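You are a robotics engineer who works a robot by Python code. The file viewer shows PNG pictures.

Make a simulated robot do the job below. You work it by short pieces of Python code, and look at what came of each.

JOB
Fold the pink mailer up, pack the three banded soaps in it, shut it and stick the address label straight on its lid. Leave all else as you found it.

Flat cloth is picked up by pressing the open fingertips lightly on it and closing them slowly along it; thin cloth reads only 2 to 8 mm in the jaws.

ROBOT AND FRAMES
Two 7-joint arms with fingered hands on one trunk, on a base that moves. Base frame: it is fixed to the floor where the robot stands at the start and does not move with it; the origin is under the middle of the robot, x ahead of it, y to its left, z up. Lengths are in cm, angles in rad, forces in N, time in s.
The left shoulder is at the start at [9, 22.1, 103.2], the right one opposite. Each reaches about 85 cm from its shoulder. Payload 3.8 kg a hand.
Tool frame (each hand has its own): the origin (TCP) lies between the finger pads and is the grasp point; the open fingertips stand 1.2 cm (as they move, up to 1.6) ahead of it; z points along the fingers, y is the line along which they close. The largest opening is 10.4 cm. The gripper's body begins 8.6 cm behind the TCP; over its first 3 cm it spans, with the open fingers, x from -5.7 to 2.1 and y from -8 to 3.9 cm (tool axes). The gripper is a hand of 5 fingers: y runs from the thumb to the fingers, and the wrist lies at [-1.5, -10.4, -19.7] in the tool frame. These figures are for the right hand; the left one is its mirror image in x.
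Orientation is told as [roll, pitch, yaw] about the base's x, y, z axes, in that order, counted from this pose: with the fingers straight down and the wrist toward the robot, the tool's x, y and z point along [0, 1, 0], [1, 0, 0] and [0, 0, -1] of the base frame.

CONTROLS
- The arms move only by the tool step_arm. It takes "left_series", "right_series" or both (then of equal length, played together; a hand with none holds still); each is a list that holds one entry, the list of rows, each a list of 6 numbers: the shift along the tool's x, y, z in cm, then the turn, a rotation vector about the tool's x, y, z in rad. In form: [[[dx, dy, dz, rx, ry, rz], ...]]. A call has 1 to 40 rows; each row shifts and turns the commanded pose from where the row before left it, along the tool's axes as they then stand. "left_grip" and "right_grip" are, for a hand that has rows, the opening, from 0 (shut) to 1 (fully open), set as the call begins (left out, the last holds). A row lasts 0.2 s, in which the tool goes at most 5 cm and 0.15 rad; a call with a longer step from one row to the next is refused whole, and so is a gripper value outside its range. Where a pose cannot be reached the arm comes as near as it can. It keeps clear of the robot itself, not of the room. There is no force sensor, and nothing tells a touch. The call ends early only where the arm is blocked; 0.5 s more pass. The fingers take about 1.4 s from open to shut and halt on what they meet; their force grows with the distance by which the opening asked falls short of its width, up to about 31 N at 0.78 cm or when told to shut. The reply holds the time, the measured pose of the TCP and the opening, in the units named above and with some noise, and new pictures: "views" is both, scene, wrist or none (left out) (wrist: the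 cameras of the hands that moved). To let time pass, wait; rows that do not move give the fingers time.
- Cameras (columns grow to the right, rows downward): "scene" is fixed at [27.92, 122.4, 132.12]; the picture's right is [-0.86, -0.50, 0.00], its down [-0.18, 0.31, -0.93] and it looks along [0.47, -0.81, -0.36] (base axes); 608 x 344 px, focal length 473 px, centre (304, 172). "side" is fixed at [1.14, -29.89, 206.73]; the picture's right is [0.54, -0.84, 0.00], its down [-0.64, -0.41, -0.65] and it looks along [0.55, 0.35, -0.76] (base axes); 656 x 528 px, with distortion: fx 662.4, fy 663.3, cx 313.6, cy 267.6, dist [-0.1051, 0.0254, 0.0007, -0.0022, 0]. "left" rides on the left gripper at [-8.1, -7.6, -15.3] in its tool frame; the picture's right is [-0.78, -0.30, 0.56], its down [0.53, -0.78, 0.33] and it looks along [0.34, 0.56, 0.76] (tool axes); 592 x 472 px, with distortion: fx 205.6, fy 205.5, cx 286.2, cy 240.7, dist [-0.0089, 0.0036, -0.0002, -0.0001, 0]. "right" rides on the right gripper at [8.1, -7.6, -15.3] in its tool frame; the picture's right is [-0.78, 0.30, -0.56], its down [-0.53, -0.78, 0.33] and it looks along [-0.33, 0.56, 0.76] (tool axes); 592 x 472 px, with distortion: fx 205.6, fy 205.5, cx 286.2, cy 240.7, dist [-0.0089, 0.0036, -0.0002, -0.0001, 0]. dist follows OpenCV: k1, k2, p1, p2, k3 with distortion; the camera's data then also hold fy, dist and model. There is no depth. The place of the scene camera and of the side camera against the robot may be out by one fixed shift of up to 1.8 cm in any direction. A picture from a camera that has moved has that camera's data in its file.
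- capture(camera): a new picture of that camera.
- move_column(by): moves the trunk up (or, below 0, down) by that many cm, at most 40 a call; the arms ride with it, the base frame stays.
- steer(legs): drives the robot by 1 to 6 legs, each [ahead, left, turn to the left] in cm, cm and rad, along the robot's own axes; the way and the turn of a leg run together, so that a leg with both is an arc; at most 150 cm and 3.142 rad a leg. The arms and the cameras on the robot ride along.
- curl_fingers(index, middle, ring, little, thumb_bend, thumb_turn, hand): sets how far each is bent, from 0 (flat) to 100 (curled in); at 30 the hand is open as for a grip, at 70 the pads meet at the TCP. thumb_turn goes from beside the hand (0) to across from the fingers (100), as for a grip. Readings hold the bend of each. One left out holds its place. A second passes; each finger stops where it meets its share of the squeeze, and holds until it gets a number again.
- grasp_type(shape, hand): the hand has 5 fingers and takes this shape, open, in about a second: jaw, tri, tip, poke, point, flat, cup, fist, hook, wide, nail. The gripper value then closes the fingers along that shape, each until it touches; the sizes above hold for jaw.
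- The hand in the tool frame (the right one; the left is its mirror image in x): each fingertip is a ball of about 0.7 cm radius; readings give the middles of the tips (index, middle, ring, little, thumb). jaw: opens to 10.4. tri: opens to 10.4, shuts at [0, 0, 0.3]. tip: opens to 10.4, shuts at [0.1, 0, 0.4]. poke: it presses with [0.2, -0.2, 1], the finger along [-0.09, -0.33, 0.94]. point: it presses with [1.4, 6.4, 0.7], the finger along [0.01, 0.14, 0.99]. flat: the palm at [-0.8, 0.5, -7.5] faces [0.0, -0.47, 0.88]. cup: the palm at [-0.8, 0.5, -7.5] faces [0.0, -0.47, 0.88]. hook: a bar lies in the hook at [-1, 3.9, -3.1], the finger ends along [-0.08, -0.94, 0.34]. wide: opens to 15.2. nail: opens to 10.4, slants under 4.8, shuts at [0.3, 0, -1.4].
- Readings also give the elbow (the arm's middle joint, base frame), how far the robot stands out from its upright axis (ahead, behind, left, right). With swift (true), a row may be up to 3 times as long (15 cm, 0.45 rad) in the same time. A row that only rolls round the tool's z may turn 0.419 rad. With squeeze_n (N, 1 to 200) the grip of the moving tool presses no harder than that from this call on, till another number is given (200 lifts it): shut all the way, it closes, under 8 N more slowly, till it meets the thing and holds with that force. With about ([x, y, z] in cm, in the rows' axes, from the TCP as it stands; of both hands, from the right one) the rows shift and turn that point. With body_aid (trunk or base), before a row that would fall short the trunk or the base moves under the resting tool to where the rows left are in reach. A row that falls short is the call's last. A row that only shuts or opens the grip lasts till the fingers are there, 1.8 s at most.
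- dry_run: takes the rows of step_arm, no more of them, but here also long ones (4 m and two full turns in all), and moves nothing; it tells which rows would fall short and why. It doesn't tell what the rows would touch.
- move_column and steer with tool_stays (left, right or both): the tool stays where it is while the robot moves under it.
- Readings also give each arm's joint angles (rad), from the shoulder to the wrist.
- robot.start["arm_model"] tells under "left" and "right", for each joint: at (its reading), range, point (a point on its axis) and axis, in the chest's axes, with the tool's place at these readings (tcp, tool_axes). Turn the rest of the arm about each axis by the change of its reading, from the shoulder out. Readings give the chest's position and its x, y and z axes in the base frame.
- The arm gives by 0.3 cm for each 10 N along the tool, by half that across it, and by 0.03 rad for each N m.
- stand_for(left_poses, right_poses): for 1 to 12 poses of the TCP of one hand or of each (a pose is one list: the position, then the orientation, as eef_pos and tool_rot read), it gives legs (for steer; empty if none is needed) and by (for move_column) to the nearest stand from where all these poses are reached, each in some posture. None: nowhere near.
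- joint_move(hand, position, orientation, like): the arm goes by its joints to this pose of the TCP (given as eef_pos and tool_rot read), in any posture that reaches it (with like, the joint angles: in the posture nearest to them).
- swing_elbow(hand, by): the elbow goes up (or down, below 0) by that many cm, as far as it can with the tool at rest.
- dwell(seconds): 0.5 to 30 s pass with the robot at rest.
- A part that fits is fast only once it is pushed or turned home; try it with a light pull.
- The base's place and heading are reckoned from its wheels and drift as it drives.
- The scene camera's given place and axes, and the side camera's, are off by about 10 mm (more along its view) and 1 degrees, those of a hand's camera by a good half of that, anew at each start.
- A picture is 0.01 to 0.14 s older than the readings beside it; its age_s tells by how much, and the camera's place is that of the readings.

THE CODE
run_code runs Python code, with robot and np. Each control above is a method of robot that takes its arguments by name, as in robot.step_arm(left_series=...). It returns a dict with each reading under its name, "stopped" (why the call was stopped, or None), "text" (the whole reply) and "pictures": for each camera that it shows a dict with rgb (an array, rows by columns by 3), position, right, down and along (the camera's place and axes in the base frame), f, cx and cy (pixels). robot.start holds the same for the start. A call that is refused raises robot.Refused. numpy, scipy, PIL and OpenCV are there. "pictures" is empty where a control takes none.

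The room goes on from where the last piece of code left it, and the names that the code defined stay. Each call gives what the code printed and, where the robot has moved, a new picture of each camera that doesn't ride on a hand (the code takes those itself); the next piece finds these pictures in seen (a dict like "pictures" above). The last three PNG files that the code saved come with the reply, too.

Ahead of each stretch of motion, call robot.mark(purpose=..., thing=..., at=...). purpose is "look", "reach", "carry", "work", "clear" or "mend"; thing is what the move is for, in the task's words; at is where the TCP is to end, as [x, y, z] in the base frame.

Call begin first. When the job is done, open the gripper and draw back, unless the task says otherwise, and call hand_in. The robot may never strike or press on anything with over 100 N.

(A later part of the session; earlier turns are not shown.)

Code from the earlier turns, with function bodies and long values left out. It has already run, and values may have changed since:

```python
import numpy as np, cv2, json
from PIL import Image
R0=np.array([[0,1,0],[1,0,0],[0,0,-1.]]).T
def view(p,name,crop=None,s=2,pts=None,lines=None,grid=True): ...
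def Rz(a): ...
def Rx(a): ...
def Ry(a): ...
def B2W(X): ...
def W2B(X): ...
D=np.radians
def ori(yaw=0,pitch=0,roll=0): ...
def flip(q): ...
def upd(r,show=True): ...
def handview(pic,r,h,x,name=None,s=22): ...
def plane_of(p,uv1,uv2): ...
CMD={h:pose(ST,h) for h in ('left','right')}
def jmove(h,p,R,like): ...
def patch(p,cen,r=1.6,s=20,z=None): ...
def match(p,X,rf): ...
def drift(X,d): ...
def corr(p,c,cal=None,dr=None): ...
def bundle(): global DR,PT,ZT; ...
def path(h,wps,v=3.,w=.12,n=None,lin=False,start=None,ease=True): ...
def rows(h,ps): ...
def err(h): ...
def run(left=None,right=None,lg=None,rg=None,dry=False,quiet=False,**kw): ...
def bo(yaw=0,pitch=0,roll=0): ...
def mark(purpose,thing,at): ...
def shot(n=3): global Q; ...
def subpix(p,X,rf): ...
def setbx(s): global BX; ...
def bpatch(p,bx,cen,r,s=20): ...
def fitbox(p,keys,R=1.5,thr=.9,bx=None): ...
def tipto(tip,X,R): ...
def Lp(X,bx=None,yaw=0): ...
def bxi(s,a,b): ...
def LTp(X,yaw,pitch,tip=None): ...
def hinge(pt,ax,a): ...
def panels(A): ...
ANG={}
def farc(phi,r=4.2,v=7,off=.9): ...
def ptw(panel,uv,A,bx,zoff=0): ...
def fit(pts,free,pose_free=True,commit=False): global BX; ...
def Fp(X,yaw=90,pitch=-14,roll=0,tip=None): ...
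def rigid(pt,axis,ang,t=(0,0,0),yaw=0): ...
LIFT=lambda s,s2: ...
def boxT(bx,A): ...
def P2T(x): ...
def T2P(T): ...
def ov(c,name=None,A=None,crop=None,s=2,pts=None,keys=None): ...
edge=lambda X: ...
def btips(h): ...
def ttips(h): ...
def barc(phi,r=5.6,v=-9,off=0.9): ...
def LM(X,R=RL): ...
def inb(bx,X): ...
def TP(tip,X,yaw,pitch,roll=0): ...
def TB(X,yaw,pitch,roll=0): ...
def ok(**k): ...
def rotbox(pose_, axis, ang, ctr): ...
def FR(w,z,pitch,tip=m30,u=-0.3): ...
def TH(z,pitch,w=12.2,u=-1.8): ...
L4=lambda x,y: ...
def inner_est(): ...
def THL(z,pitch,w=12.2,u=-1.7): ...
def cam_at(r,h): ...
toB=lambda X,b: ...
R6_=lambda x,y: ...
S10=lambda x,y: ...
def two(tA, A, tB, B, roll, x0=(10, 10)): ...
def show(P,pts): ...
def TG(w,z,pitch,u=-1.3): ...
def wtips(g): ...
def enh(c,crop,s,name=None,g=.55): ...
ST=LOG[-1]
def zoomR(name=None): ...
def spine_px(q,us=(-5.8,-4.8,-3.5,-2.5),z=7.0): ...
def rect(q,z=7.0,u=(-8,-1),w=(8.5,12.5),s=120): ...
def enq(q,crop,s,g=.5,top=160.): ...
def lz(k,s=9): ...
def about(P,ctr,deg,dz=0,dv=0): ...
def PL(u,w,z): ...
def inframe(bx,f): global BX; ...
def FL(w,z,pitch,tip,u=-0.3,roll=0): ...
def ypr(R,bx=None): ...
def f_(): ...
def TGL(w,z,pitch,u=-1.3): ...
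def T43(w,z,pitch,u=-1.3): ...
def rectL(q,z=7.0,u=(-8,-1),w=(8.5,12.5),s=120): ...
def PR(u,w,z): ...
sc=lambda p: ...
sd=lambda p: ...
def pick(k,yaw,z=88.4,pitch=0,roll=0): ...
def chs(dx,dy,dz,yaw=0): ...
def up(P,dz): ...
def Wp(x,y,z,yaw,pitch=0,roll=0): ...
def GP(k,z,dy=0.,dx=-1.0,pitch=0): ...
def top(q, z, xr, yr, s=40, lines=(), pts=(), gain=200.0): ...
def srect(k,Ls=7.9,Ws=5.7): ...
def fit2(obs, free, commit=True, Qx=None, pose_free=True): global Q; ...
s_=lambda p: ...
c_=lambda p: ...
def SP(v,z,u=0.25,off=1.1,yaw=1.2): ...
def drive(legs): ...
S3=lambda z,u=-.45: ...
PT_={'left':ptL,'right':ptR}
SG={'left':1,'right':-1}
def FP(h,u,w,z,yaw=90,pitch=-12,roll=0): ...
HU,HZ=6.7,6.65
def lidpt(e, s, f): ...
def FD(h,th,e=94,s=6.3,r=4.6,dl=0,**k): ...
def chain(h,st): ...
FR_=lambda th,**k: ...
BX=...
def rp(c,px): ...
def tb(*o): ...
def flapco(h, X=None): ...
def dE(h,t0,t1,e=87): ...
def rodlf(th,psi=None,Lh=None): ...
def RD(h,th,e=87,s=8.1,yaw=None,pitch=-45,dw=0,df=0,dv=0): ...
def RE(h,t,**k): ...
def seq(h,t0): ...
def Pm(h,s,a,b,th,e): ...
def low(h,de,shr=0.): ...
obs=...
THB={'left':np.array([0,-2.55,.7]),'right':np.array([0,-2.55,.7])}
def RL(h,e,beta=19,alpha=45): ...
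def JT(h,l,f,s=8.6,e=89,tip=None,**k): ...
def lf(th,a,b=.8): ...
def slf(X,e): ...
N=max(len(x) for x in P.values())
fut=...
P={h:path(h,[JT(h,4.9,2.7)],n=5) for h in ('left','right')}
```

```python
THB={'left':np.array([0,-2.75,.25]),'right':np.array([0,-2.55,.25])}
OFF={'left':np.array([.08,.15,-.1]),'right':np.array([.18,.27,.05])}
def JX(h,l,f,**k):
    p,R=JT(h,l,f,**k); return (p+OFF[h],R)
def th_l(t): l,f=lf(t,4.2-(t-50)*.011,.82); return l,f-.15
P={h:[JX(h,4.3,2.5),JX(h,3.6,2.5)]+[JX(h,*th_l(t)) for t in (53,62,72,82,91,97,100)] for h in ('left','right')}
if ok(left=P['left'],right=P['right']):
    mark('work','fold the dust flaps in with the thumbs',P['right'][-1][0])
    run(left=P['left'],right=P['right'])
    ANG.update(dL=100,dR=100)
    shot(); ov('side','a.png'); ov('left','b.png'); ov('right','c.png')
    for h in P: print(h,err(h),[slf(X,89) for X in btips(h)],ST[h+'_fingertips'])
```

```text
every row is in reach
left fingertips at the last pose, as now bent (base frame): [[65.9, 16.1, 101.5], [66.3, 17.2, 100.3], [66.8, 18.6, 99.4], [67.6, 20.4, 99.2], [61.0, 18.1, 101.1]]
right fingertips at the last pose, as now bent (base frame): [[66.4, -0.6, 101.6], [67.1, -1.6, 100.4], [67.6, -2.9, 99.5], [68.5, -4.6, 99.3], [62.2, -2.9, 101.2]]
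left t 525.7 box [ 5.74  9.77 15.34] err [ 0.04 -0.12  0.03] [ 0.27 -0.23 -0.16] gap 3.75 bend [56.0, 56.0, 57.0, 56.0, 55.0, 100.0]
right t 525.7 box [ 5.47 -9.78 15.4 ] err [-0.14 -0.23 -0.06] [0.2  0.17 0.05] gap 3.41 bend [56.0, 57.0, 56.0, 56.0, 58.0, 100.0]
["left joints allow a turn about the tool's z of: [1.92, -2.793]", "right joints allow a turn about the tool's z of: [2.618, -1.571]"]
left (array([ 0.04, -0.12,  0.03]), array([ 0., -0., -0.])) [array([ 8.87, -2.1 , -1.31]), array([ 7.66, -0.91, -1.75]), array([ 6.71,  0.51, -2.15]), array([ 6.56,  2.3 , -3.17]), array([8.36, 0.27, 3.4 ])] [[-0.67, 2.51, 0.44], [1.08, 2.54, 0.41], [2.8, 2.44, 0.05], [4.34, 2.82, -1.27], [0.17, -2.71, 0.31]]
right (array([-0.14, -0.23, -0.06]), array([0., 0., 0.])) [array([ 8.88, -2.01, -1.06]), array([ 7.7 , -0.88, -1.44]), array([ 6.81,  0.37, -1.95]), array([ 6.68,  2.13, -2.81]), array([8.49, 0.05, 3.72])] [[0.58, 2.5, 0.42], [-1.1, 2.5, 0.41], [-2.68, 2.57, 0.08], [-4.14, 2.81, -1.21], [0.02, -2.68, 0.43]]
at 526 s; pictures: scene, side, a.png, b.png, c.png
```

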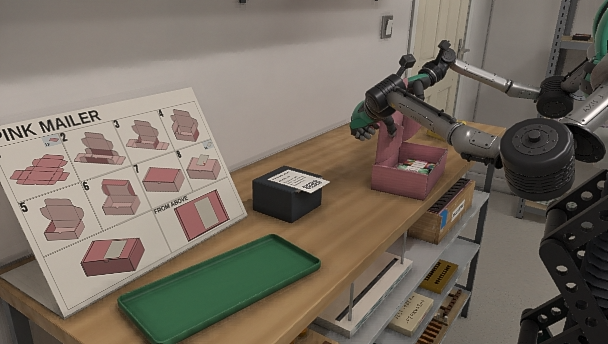

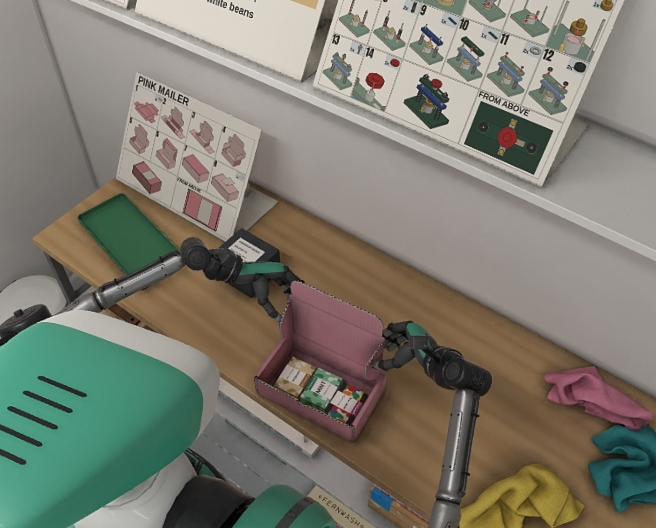

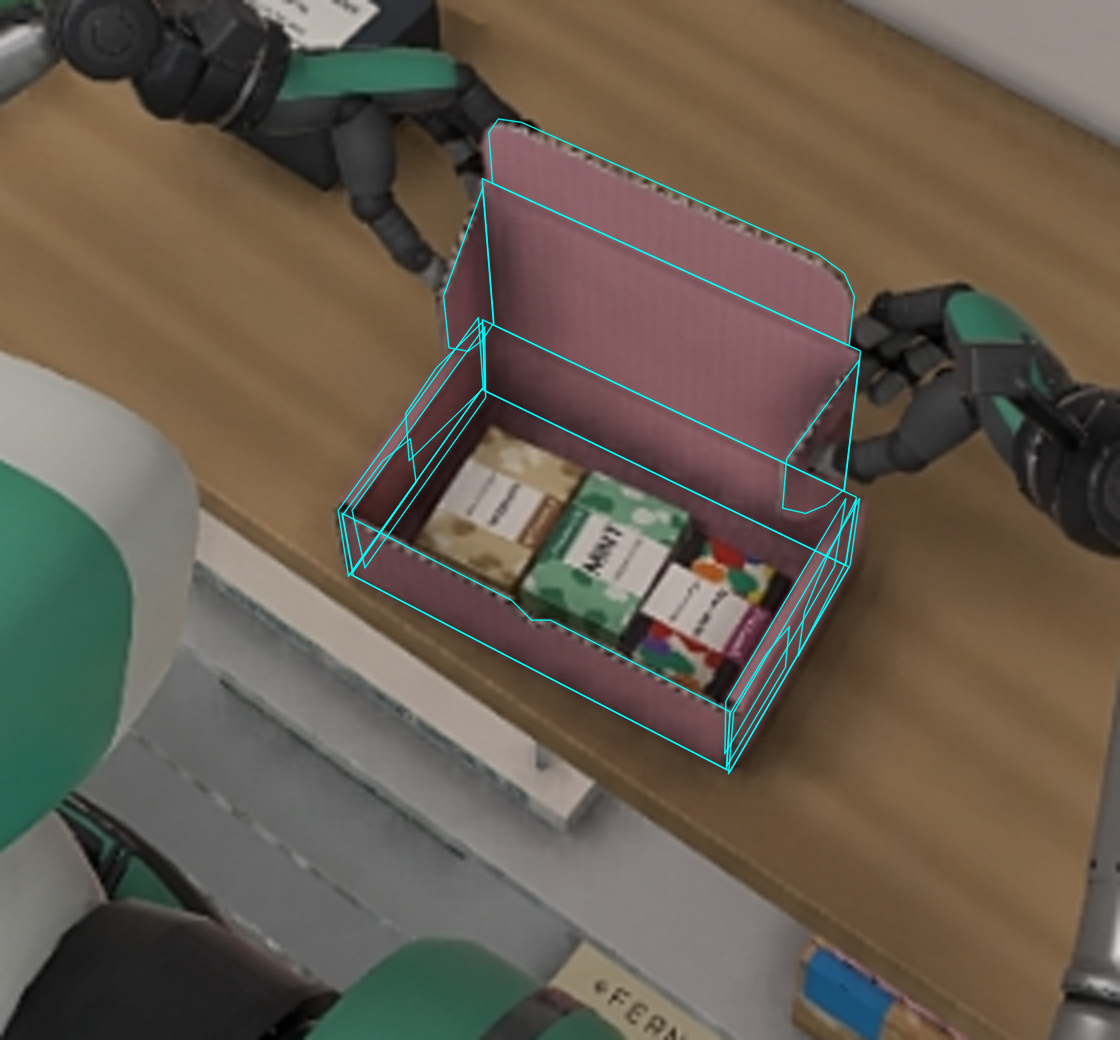

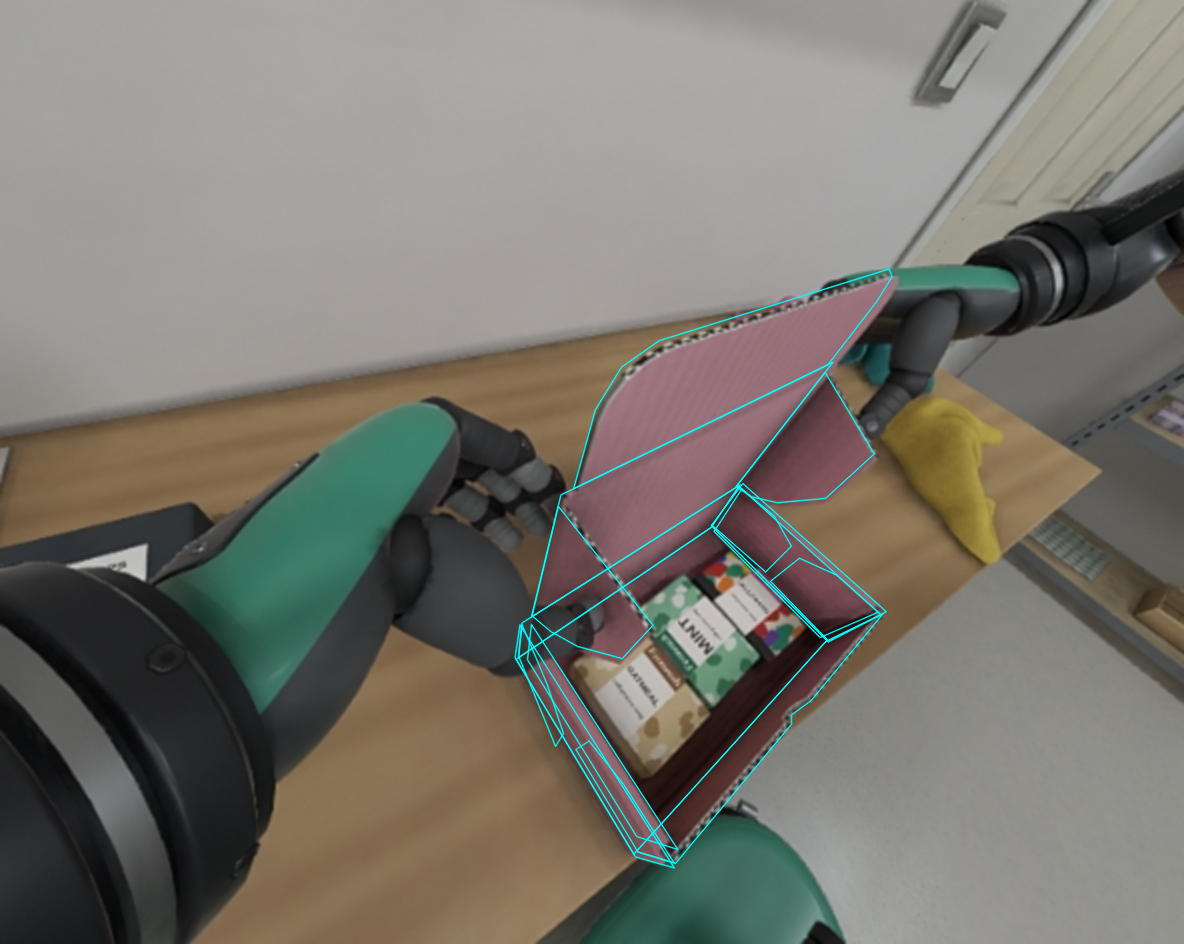

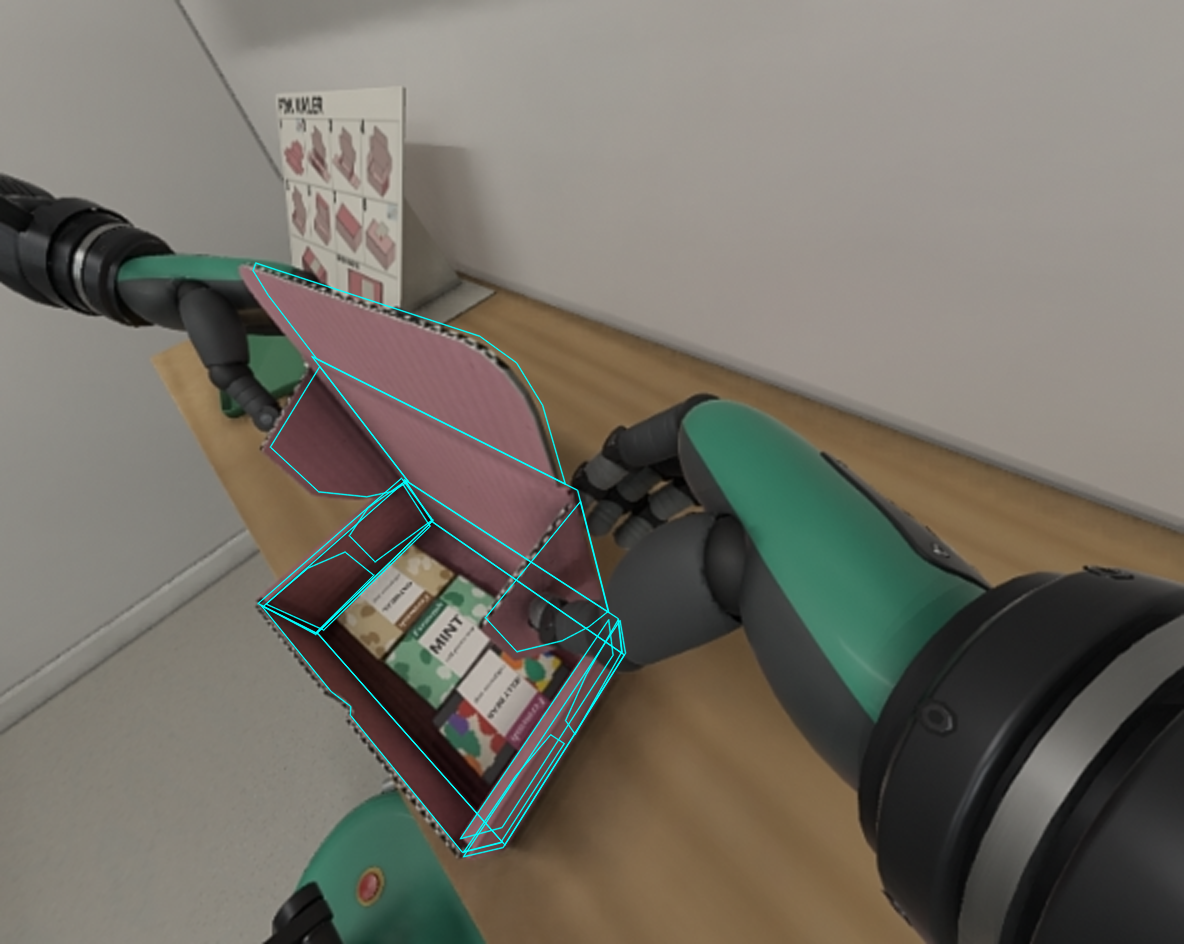

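```python
P={h:[JX(h,*th_l(100),e=e) for e in (87,83,78,73,69,67)] for h in ('left','right')}
if ok(left=P['left'],right=P['right']):
    mark('work','lower the lid with its dust flaps inside',P['right'][-1][0])
    run(left=P['left'],right=P['right'])
    ANG.update(lid=180-ANG['b']-66)
    shot(); ov('side','a.png'); ov('left','b.png'); ov('right','c.png')
    for h in P: print(h,err(h),[slf(X,67) for X in btips(h)],ST[h+'_fingertips'])
```

```text
every row is in reach
left fingertips at the last pose, as now bent (base frame): [[62.6, 15.9, 101.2], [63.3, 17.1, 100.3], [64.1, 18.5, 99.6], [64.9, 20.3, 99.8], [58.3, 18.0, 99.0]]
right fingertips at the last pose, as now bent (base frame): [[63.1, -0.7, 101.2], [64.0, -1.8, 100.3], [64.9, -3.0, 99.6], [65.8, -4.8, 99.8], [59.1, -2.9, 99.0]]
left t 527.5 box [ 2.43  9.99 14.33] err [-0.08  0.09  0.06] [ 0.31 -0.08  0.03] gap 3.79 bend [55.0, 56.0, 58.0, 58.0, 55.0, 100.0]
right t 527.5 box [ 2.3  -9.8  14.27] err [-0.13 -0.25 -0.07] [ 0.11  0.13 -0.37] gap 3.49 bend [55.0, 57.0, 56.0, 56.0, 57.0, 100.0]
["left joints allow a turn about the tool's z of: [0.0, 0.0]", "right joints allow a turn about the tool's z of: [2.967, -2.793]"]
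left (array([-0.08,  0.09,  0.06]), array([ 0.01, -0.  ,  0.  ])) [array([ 8.88, -1.95, -1.43]), array([ 7.69, -0.69, -1.63]), array([ 6.83,  0.79, -1.98]), array([ 6.58,  2.51, -2.74]), array([8.53, 0.31, 3.49])] [[-0.65, 2.77, 0.44], [1.08, 2.54, 0.41], [2.76, 2.39, -0.05], [4.27, 2.55, -1.19], [-0.03, -2.62, 0.32]]
right (array([-0.13, -0.25, -0.07]), array([ 0.  ,  0.  , -0.01])) [array([ 8.85, -2.04, -1.16]), array([ 7.66, -0.84, -1.45]), array([ 6.78,  0.42, -1.94]), array([ 6.66,  2.18, -2.79]), array([8.51, 0.  , 3.63])] [[0.61, 2.61, 0.44], [-1.1, 2.5, 0.41], [-2.68, 2.57, 0.08], [-4.14, 2.81, -1.21], [0.07, -2.58, 0.4]]
at 528 s; pictures: scene, side, a.png, b.png, c.png
```

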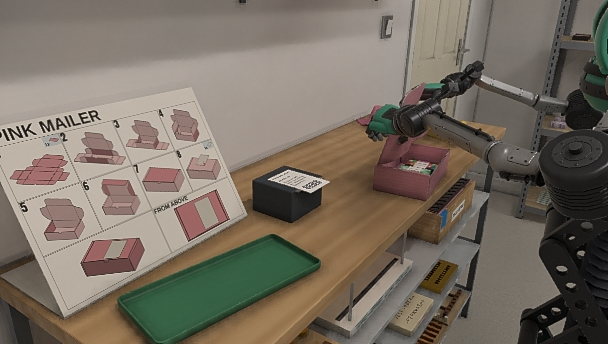

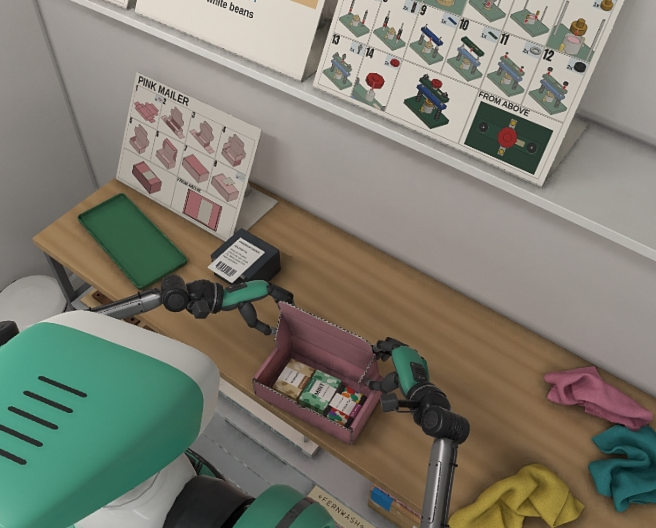

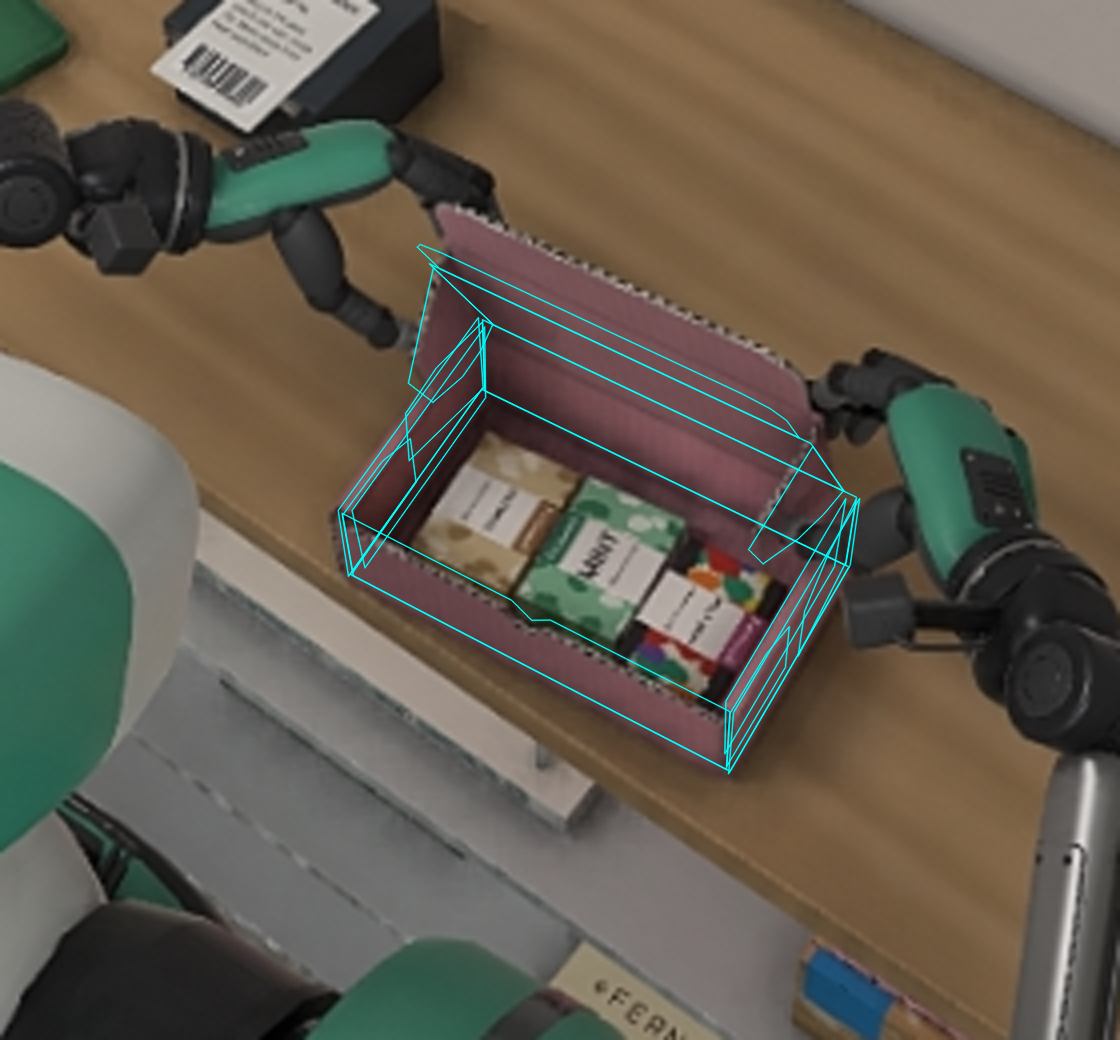

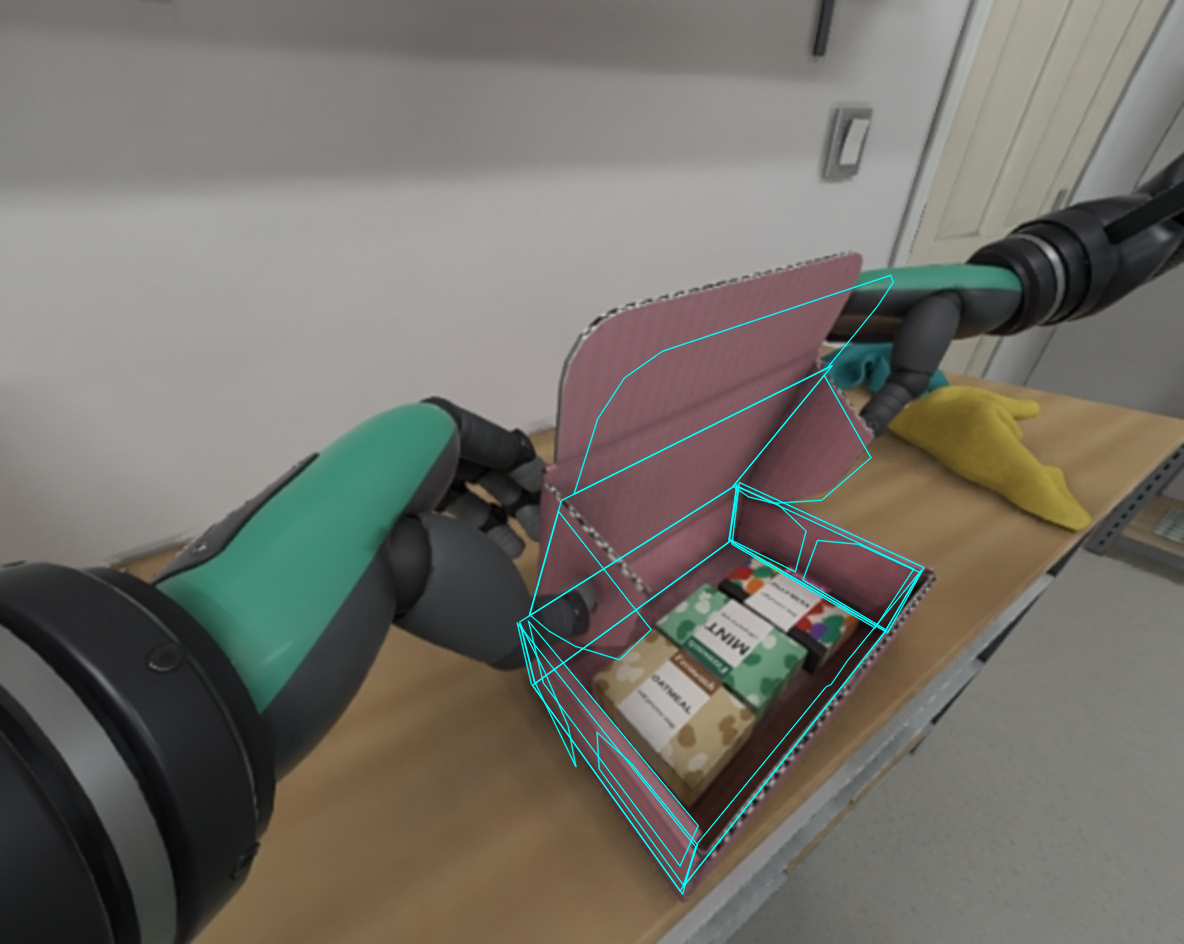

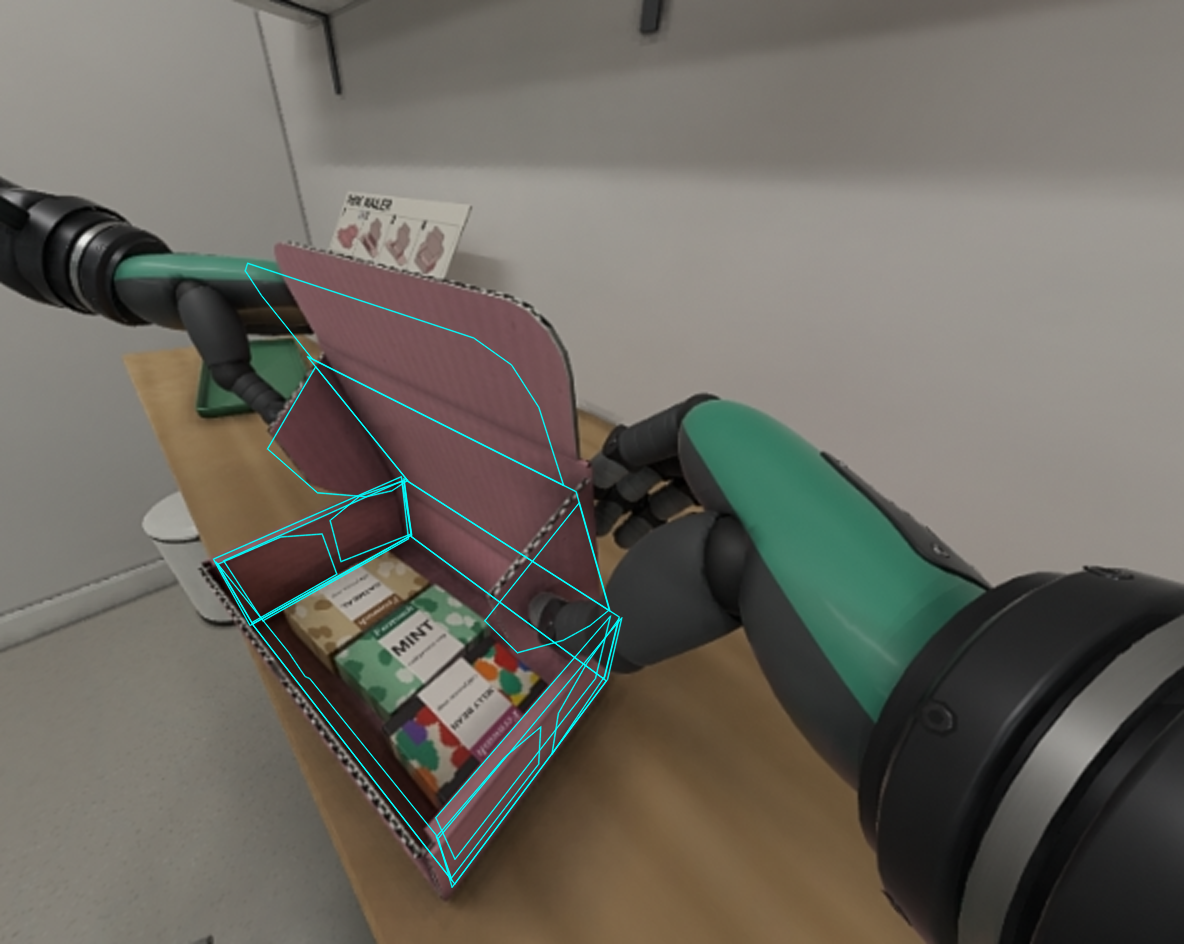

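```python
obs=[('side','f',(-13.1,11),(333,521)),('side','f',(-13.1,-11),(722,720)),('side','floor',(-6.75,-11.3),(722,778)),('side','tuck',(31.95,7.8),(452,207)),
('left','lid',(25.95,10.3),(546,468)),('left','lid',(25.95,-10.3),(820,353)),('left','dL',(23.4,15.8),(648,593)),('left','dR',(23.4,-15.8),(872,436)),('left','floor',(-6.75,11.1),(686,899)),('left','f',(-13.1,-11),(932,574)),('left','f',(-13.1,11),(706,858)),('left','b',(13.1,-10.3),(738,487)),
('right','dL',(23.4,15.8),(274,428)),('right','dR',(23.4,-15.8),(494,589)),('right','lid',(25.95,10.3),(321,344)),('right','lid',(25.95,-10.3),(589,464)),('right','floor',(-6.75,-11.1),(445,897)),('right','f',(-13.1,11),(203,568)),('right','f',(-13.1,-11),(424,851)),('right','b',(13.1,10.3),(402,483))]
ANG.update(lid=14)
fit(obs,['f','b','lid','dL','dR'],commit=True)
ov('left','b.png'); ov('right','c.png')
a=view(Q['left'],None,(345,215,445,290),6); b=view(Q['right'],None,(130,210,230,285),6)
Image.fromarray((np.clip(np.hstack([a,b])/170.,0,1)**.7*255).astype(np.uint8)).save('a.png')
```

```text
[58.25  7.43 85.96] 2.23 {'f': np.float64(86.6), 'b': np.float64(91.0), 'lid': np.float64(14.9), 'dL': np.float64(104.6), 'dR': np.float64(98.5)} res mm [0.9 0.6 1.9 3.8 2.8 1.9 0.2 1.  1.2 1.5 1.3 3.2 0.7 2.2 0.9 1.3 3.1 1.6 1.5 1.2]
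at 528 s; pictures: b.png, c.png, a.png
```

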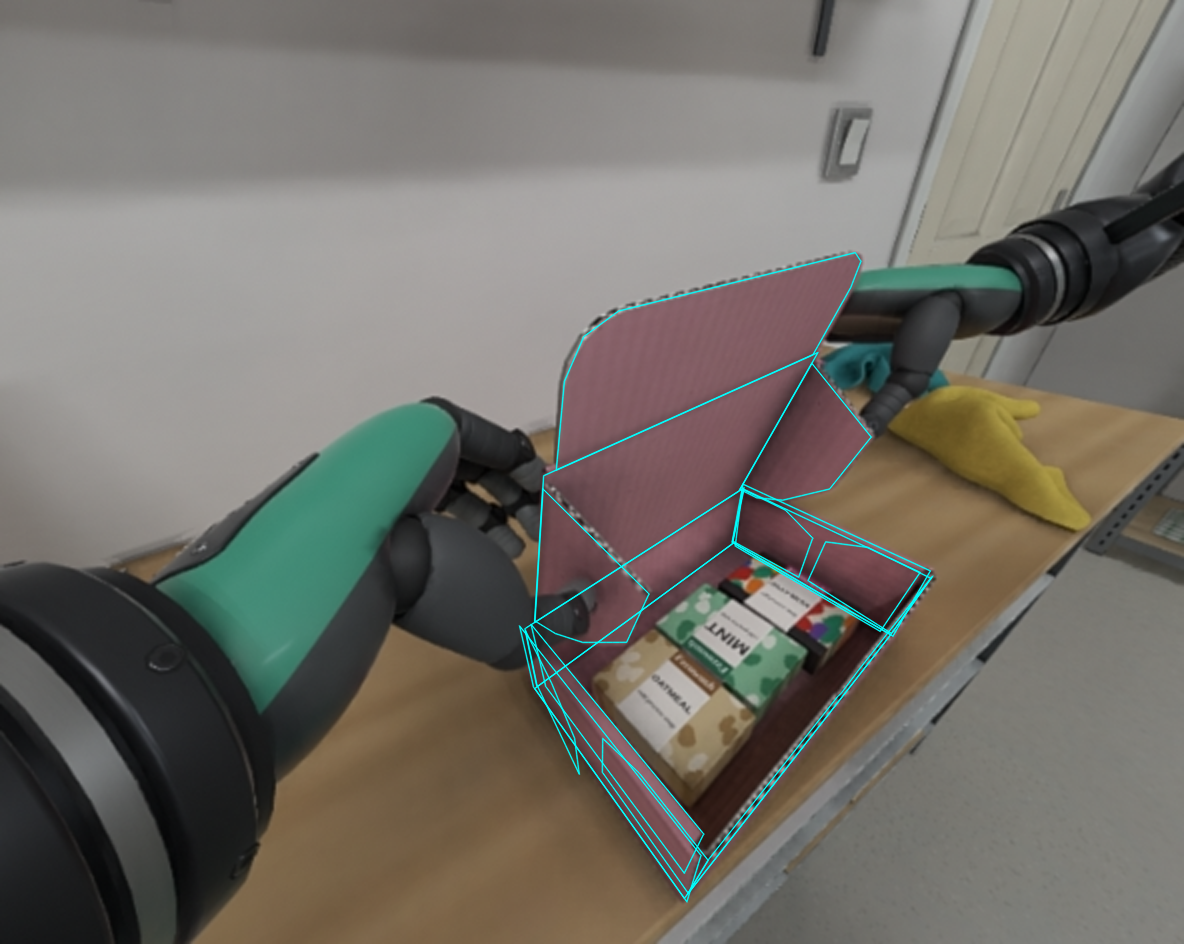

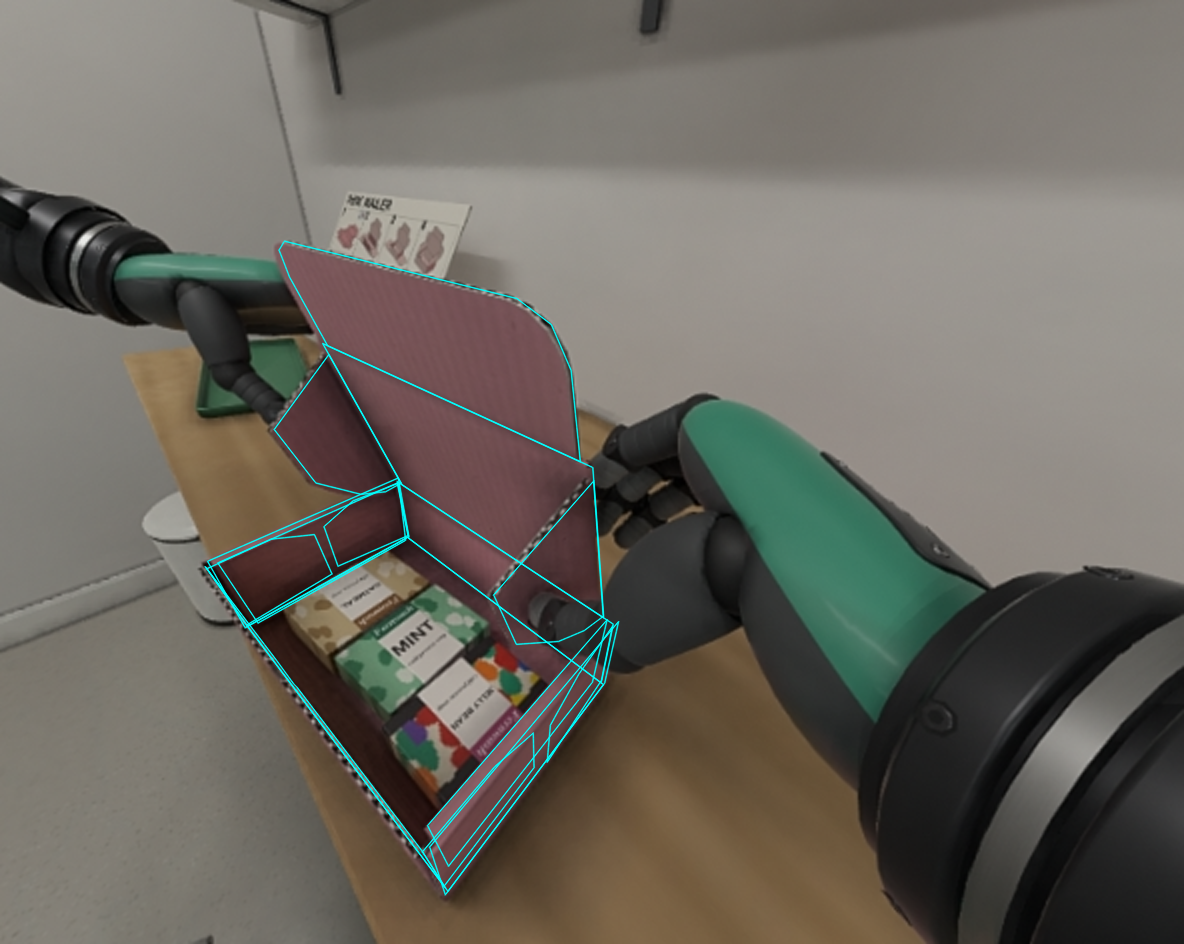

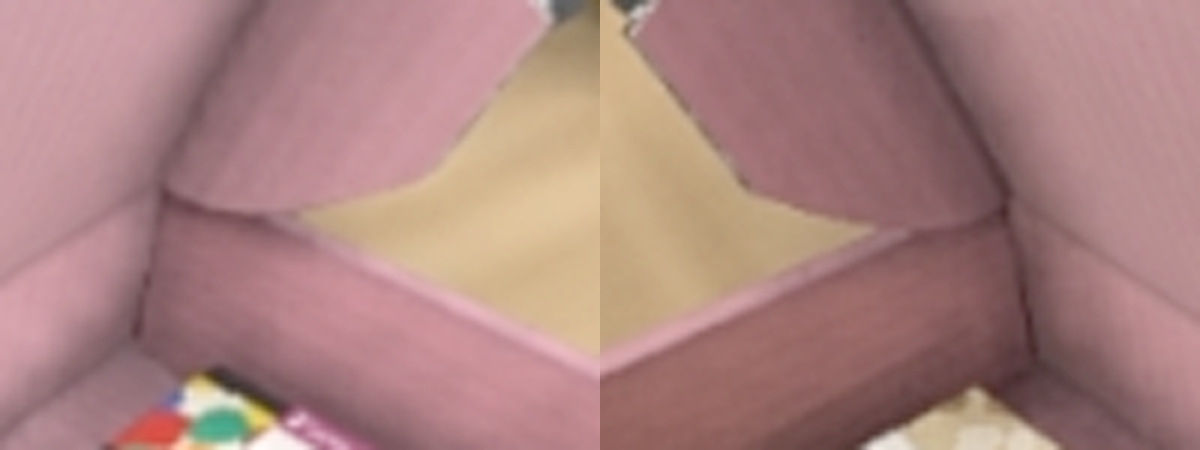

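```python
A0=dict(ANG); B0=dict(BX)
ANG.update(f=89,b=87.8)
obs2=obs+[('left','floor',(6.45,-10.45),(731,541)),('right','floor',(6.45,10.45),(409,536))]
fit(obs2,['pitch','lid','dL','dR'],commit=True)
shot(6)
floor=[B2W([u,v,0]) for u,v in ((6.75,11.35),(-6.75,11.35),(-6.75,-11.35))]
a=view(Q['scene'],None,(360,125,460,215),11,lines=[floor]); Image.fromarray((np.clip(a/190.,0,1)**.7*255).astype(np.uint8)).save('a.png')
ov('side','b.png')
a=view(Q['left'],None,(240,270,340,360),6); b=view(Q['right'],None,(245,270,345,360),6)
Image.fromarray((np.clip(np.hstack([a,b])/170.,0,1)**.7*255).astype(np.uint8)).save('c.png')
```

```text
[58.24  7.43 85.96] 2.16 {'pitch': np.float64(-1.8), 'lid': np.float64(17.3), 'dL': np.float64(104.6), 'dR': np.float64(98.9)} res mm [1.4 1.2 2.  2.9 1.8 2.3 0.4 0.6 1.3 3.2 0.3 0.8 0.5 1.6 2.4 1.  1.8 3.7 0.8 1.3 4.4 3.8]
at 528 s; pictures: a.png, b.png, c.png
```

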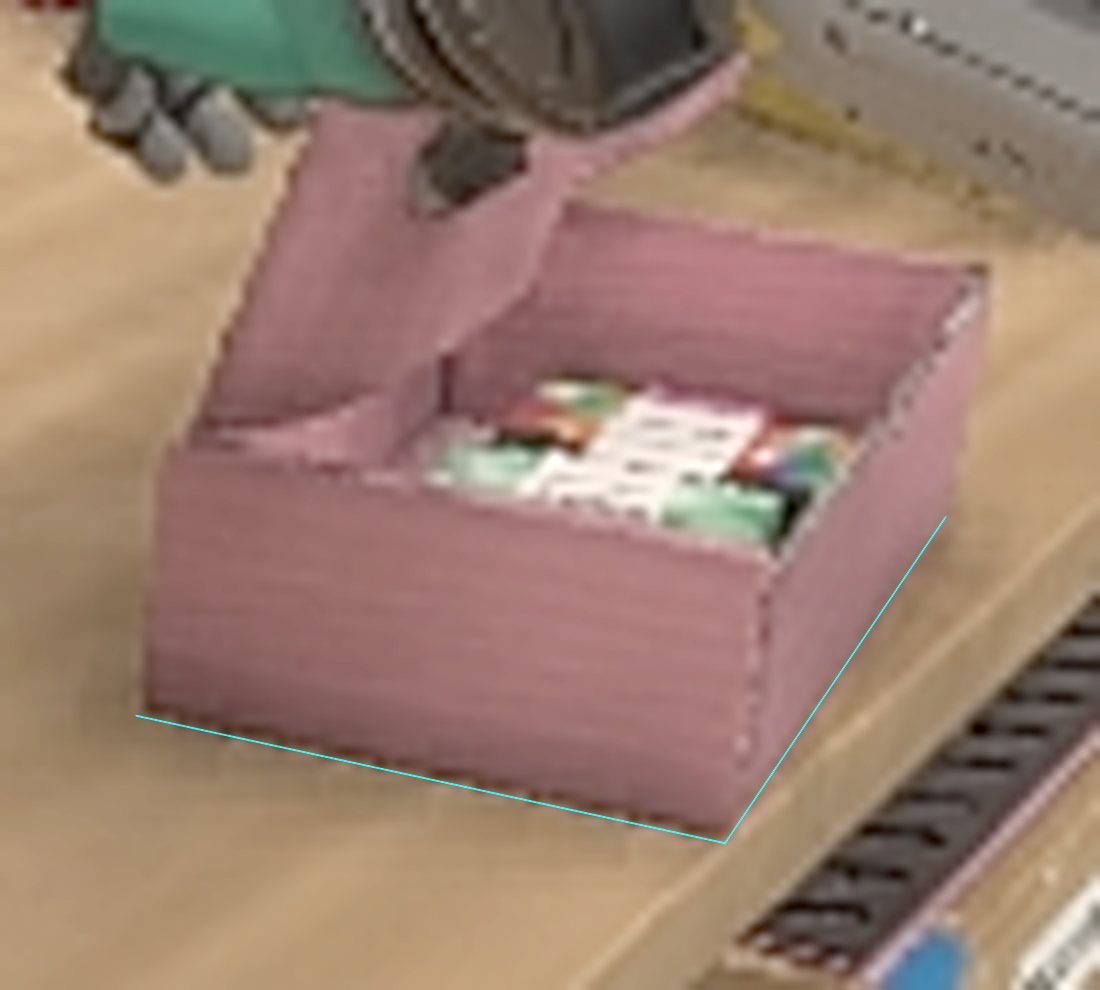

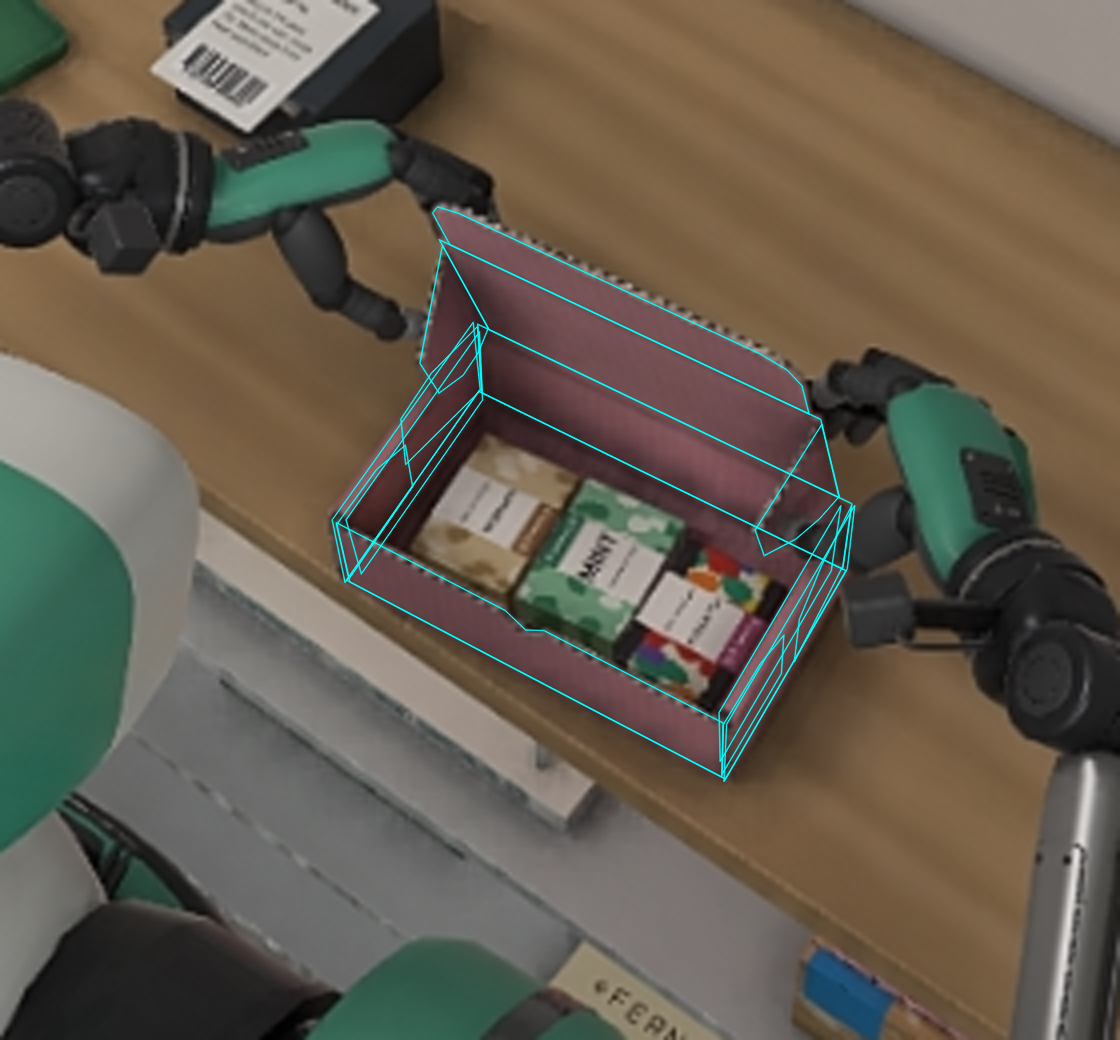

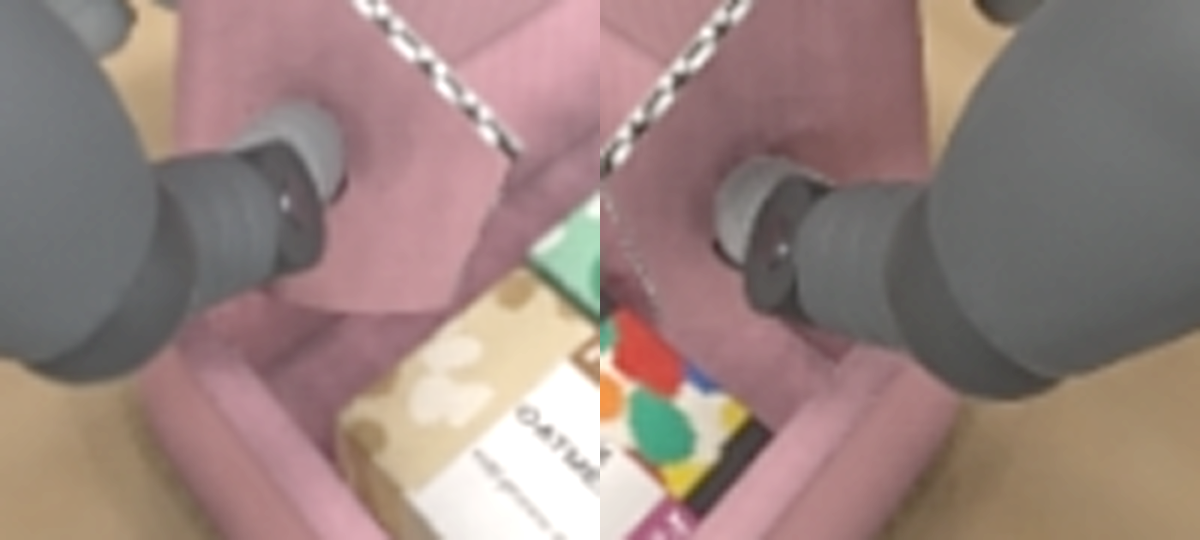

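```python
ANG.update(A0); ANG['pitch']=0; BX=B0
print(ST['left_joint angles'],ST['right_joint angles'])
IDX={'left':np.array([-.63,2.6,.44]),'right':np.array([.6,2.55,.43])}
def swing(h,de,ds,hu=6.5,dro=None,start=None):
    p0,R0_=CMD[h] if start is None else start; X0=W2B(p0+R0_@IDX[h]); r=np.array([X0[0]-hu,X0[2]-HZ]); n=np.linalg.norm(r); a=D(de)
    r=np.array([r[0]*np.cos(a)-r[1]*np.sin(a),r[0]*np.sin(a)+r[1]*np.cos(a)])*(n+ds)/n
    R=Rz(BX['th'])@Ry(-D(de if dro is None else dro))@Rz(-BX['th'])@R0_
    return (B2W([hu+r[0],X0[1],HZ+r[1]])-R@IDX[h],R)
P={h:[swing(h,de,ds) for de,ds in ((1,-.12),(4,-.25),(8,-.38),(12,-.5),(15,-.58),(16,-.62))] for h in ('left','right')}
fut={h:[swing(h,de,-.62-(de-16)*.02) for de in (22,28,34,38)] for h in P}
if ok(left=P['left']+fut['left'],right=P['right']+fut['right']):
    mark('work','lower the lid with its dust flaps inside',P['right'][-1][0])
    run(left=P['left'],right=P['right'])
    ANG.update(lid=14.9+16)
    shot(); ov('side','a.png'); ov('left','b.png'); ov('right','c.png')
    for h in P: print(h,err(h),btips(h)[[0,4]])
```

```text
[0.344, 0.949, -0.593, 1.967, 1.368, -0.473, 0.192] [0.175, 0.571, -0.194, 1.883, 1.351, -0.89, -0.113]
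every row is in reach
left fingertips at the last pose, as now bent (base frame): [[58.4, 15.8, 97.5], [59.5, 17.1, 97.2], [60.4, 18.5, 96.9], [61.0, 20.3, 97.6], [56.7, 17.6, 94.2]]
right fingertips at the last pose, as now bent (base frame): [[59.0, -0.8, 97.6], [60.3, -1.9, 97.3], [61.4, -3.1, 97.4], [62.0, -4.9, 98.0], [57.1, -3.0, 93.3]]
left t 529.5 box [ 1.15  9.99 12.57] err [0.01 0.12 0.17] [-0.01 -0.08  0.08] gap 2.98 bend [56.0, 59.0, 63.0, 62.0, 59.0, 100.0]
right t 529.5 box [ 0.85 -9.93 12.48] err [-0.23 -0.38  0.01] [ 0.21  0.23 -0.25] gap 3.65 bend [57.0, 57.0, 56.0, 56.0, 56.0, 100.0]
["left joints allow a turn about the tool's z of: [0.0, 0.0]", "right joints allow a turn about the tool's z of: [2.094, -2.793]"]
left (array([0.01, 0.12, 0.17]), array([-0., -0.,  0.])) [[ 2.59  8.58 13.97]
 [-0.43 10.63 10.97]]
right (array([-0.23, -0.38,  0.01]), array([ 0.,  0., -0.])) [[  2.39  -8.45  13.96]
 [ -0.99 -10.57  10.78]]
at 530 s; pictures: scene, side, a.png, b.png, c.png
```

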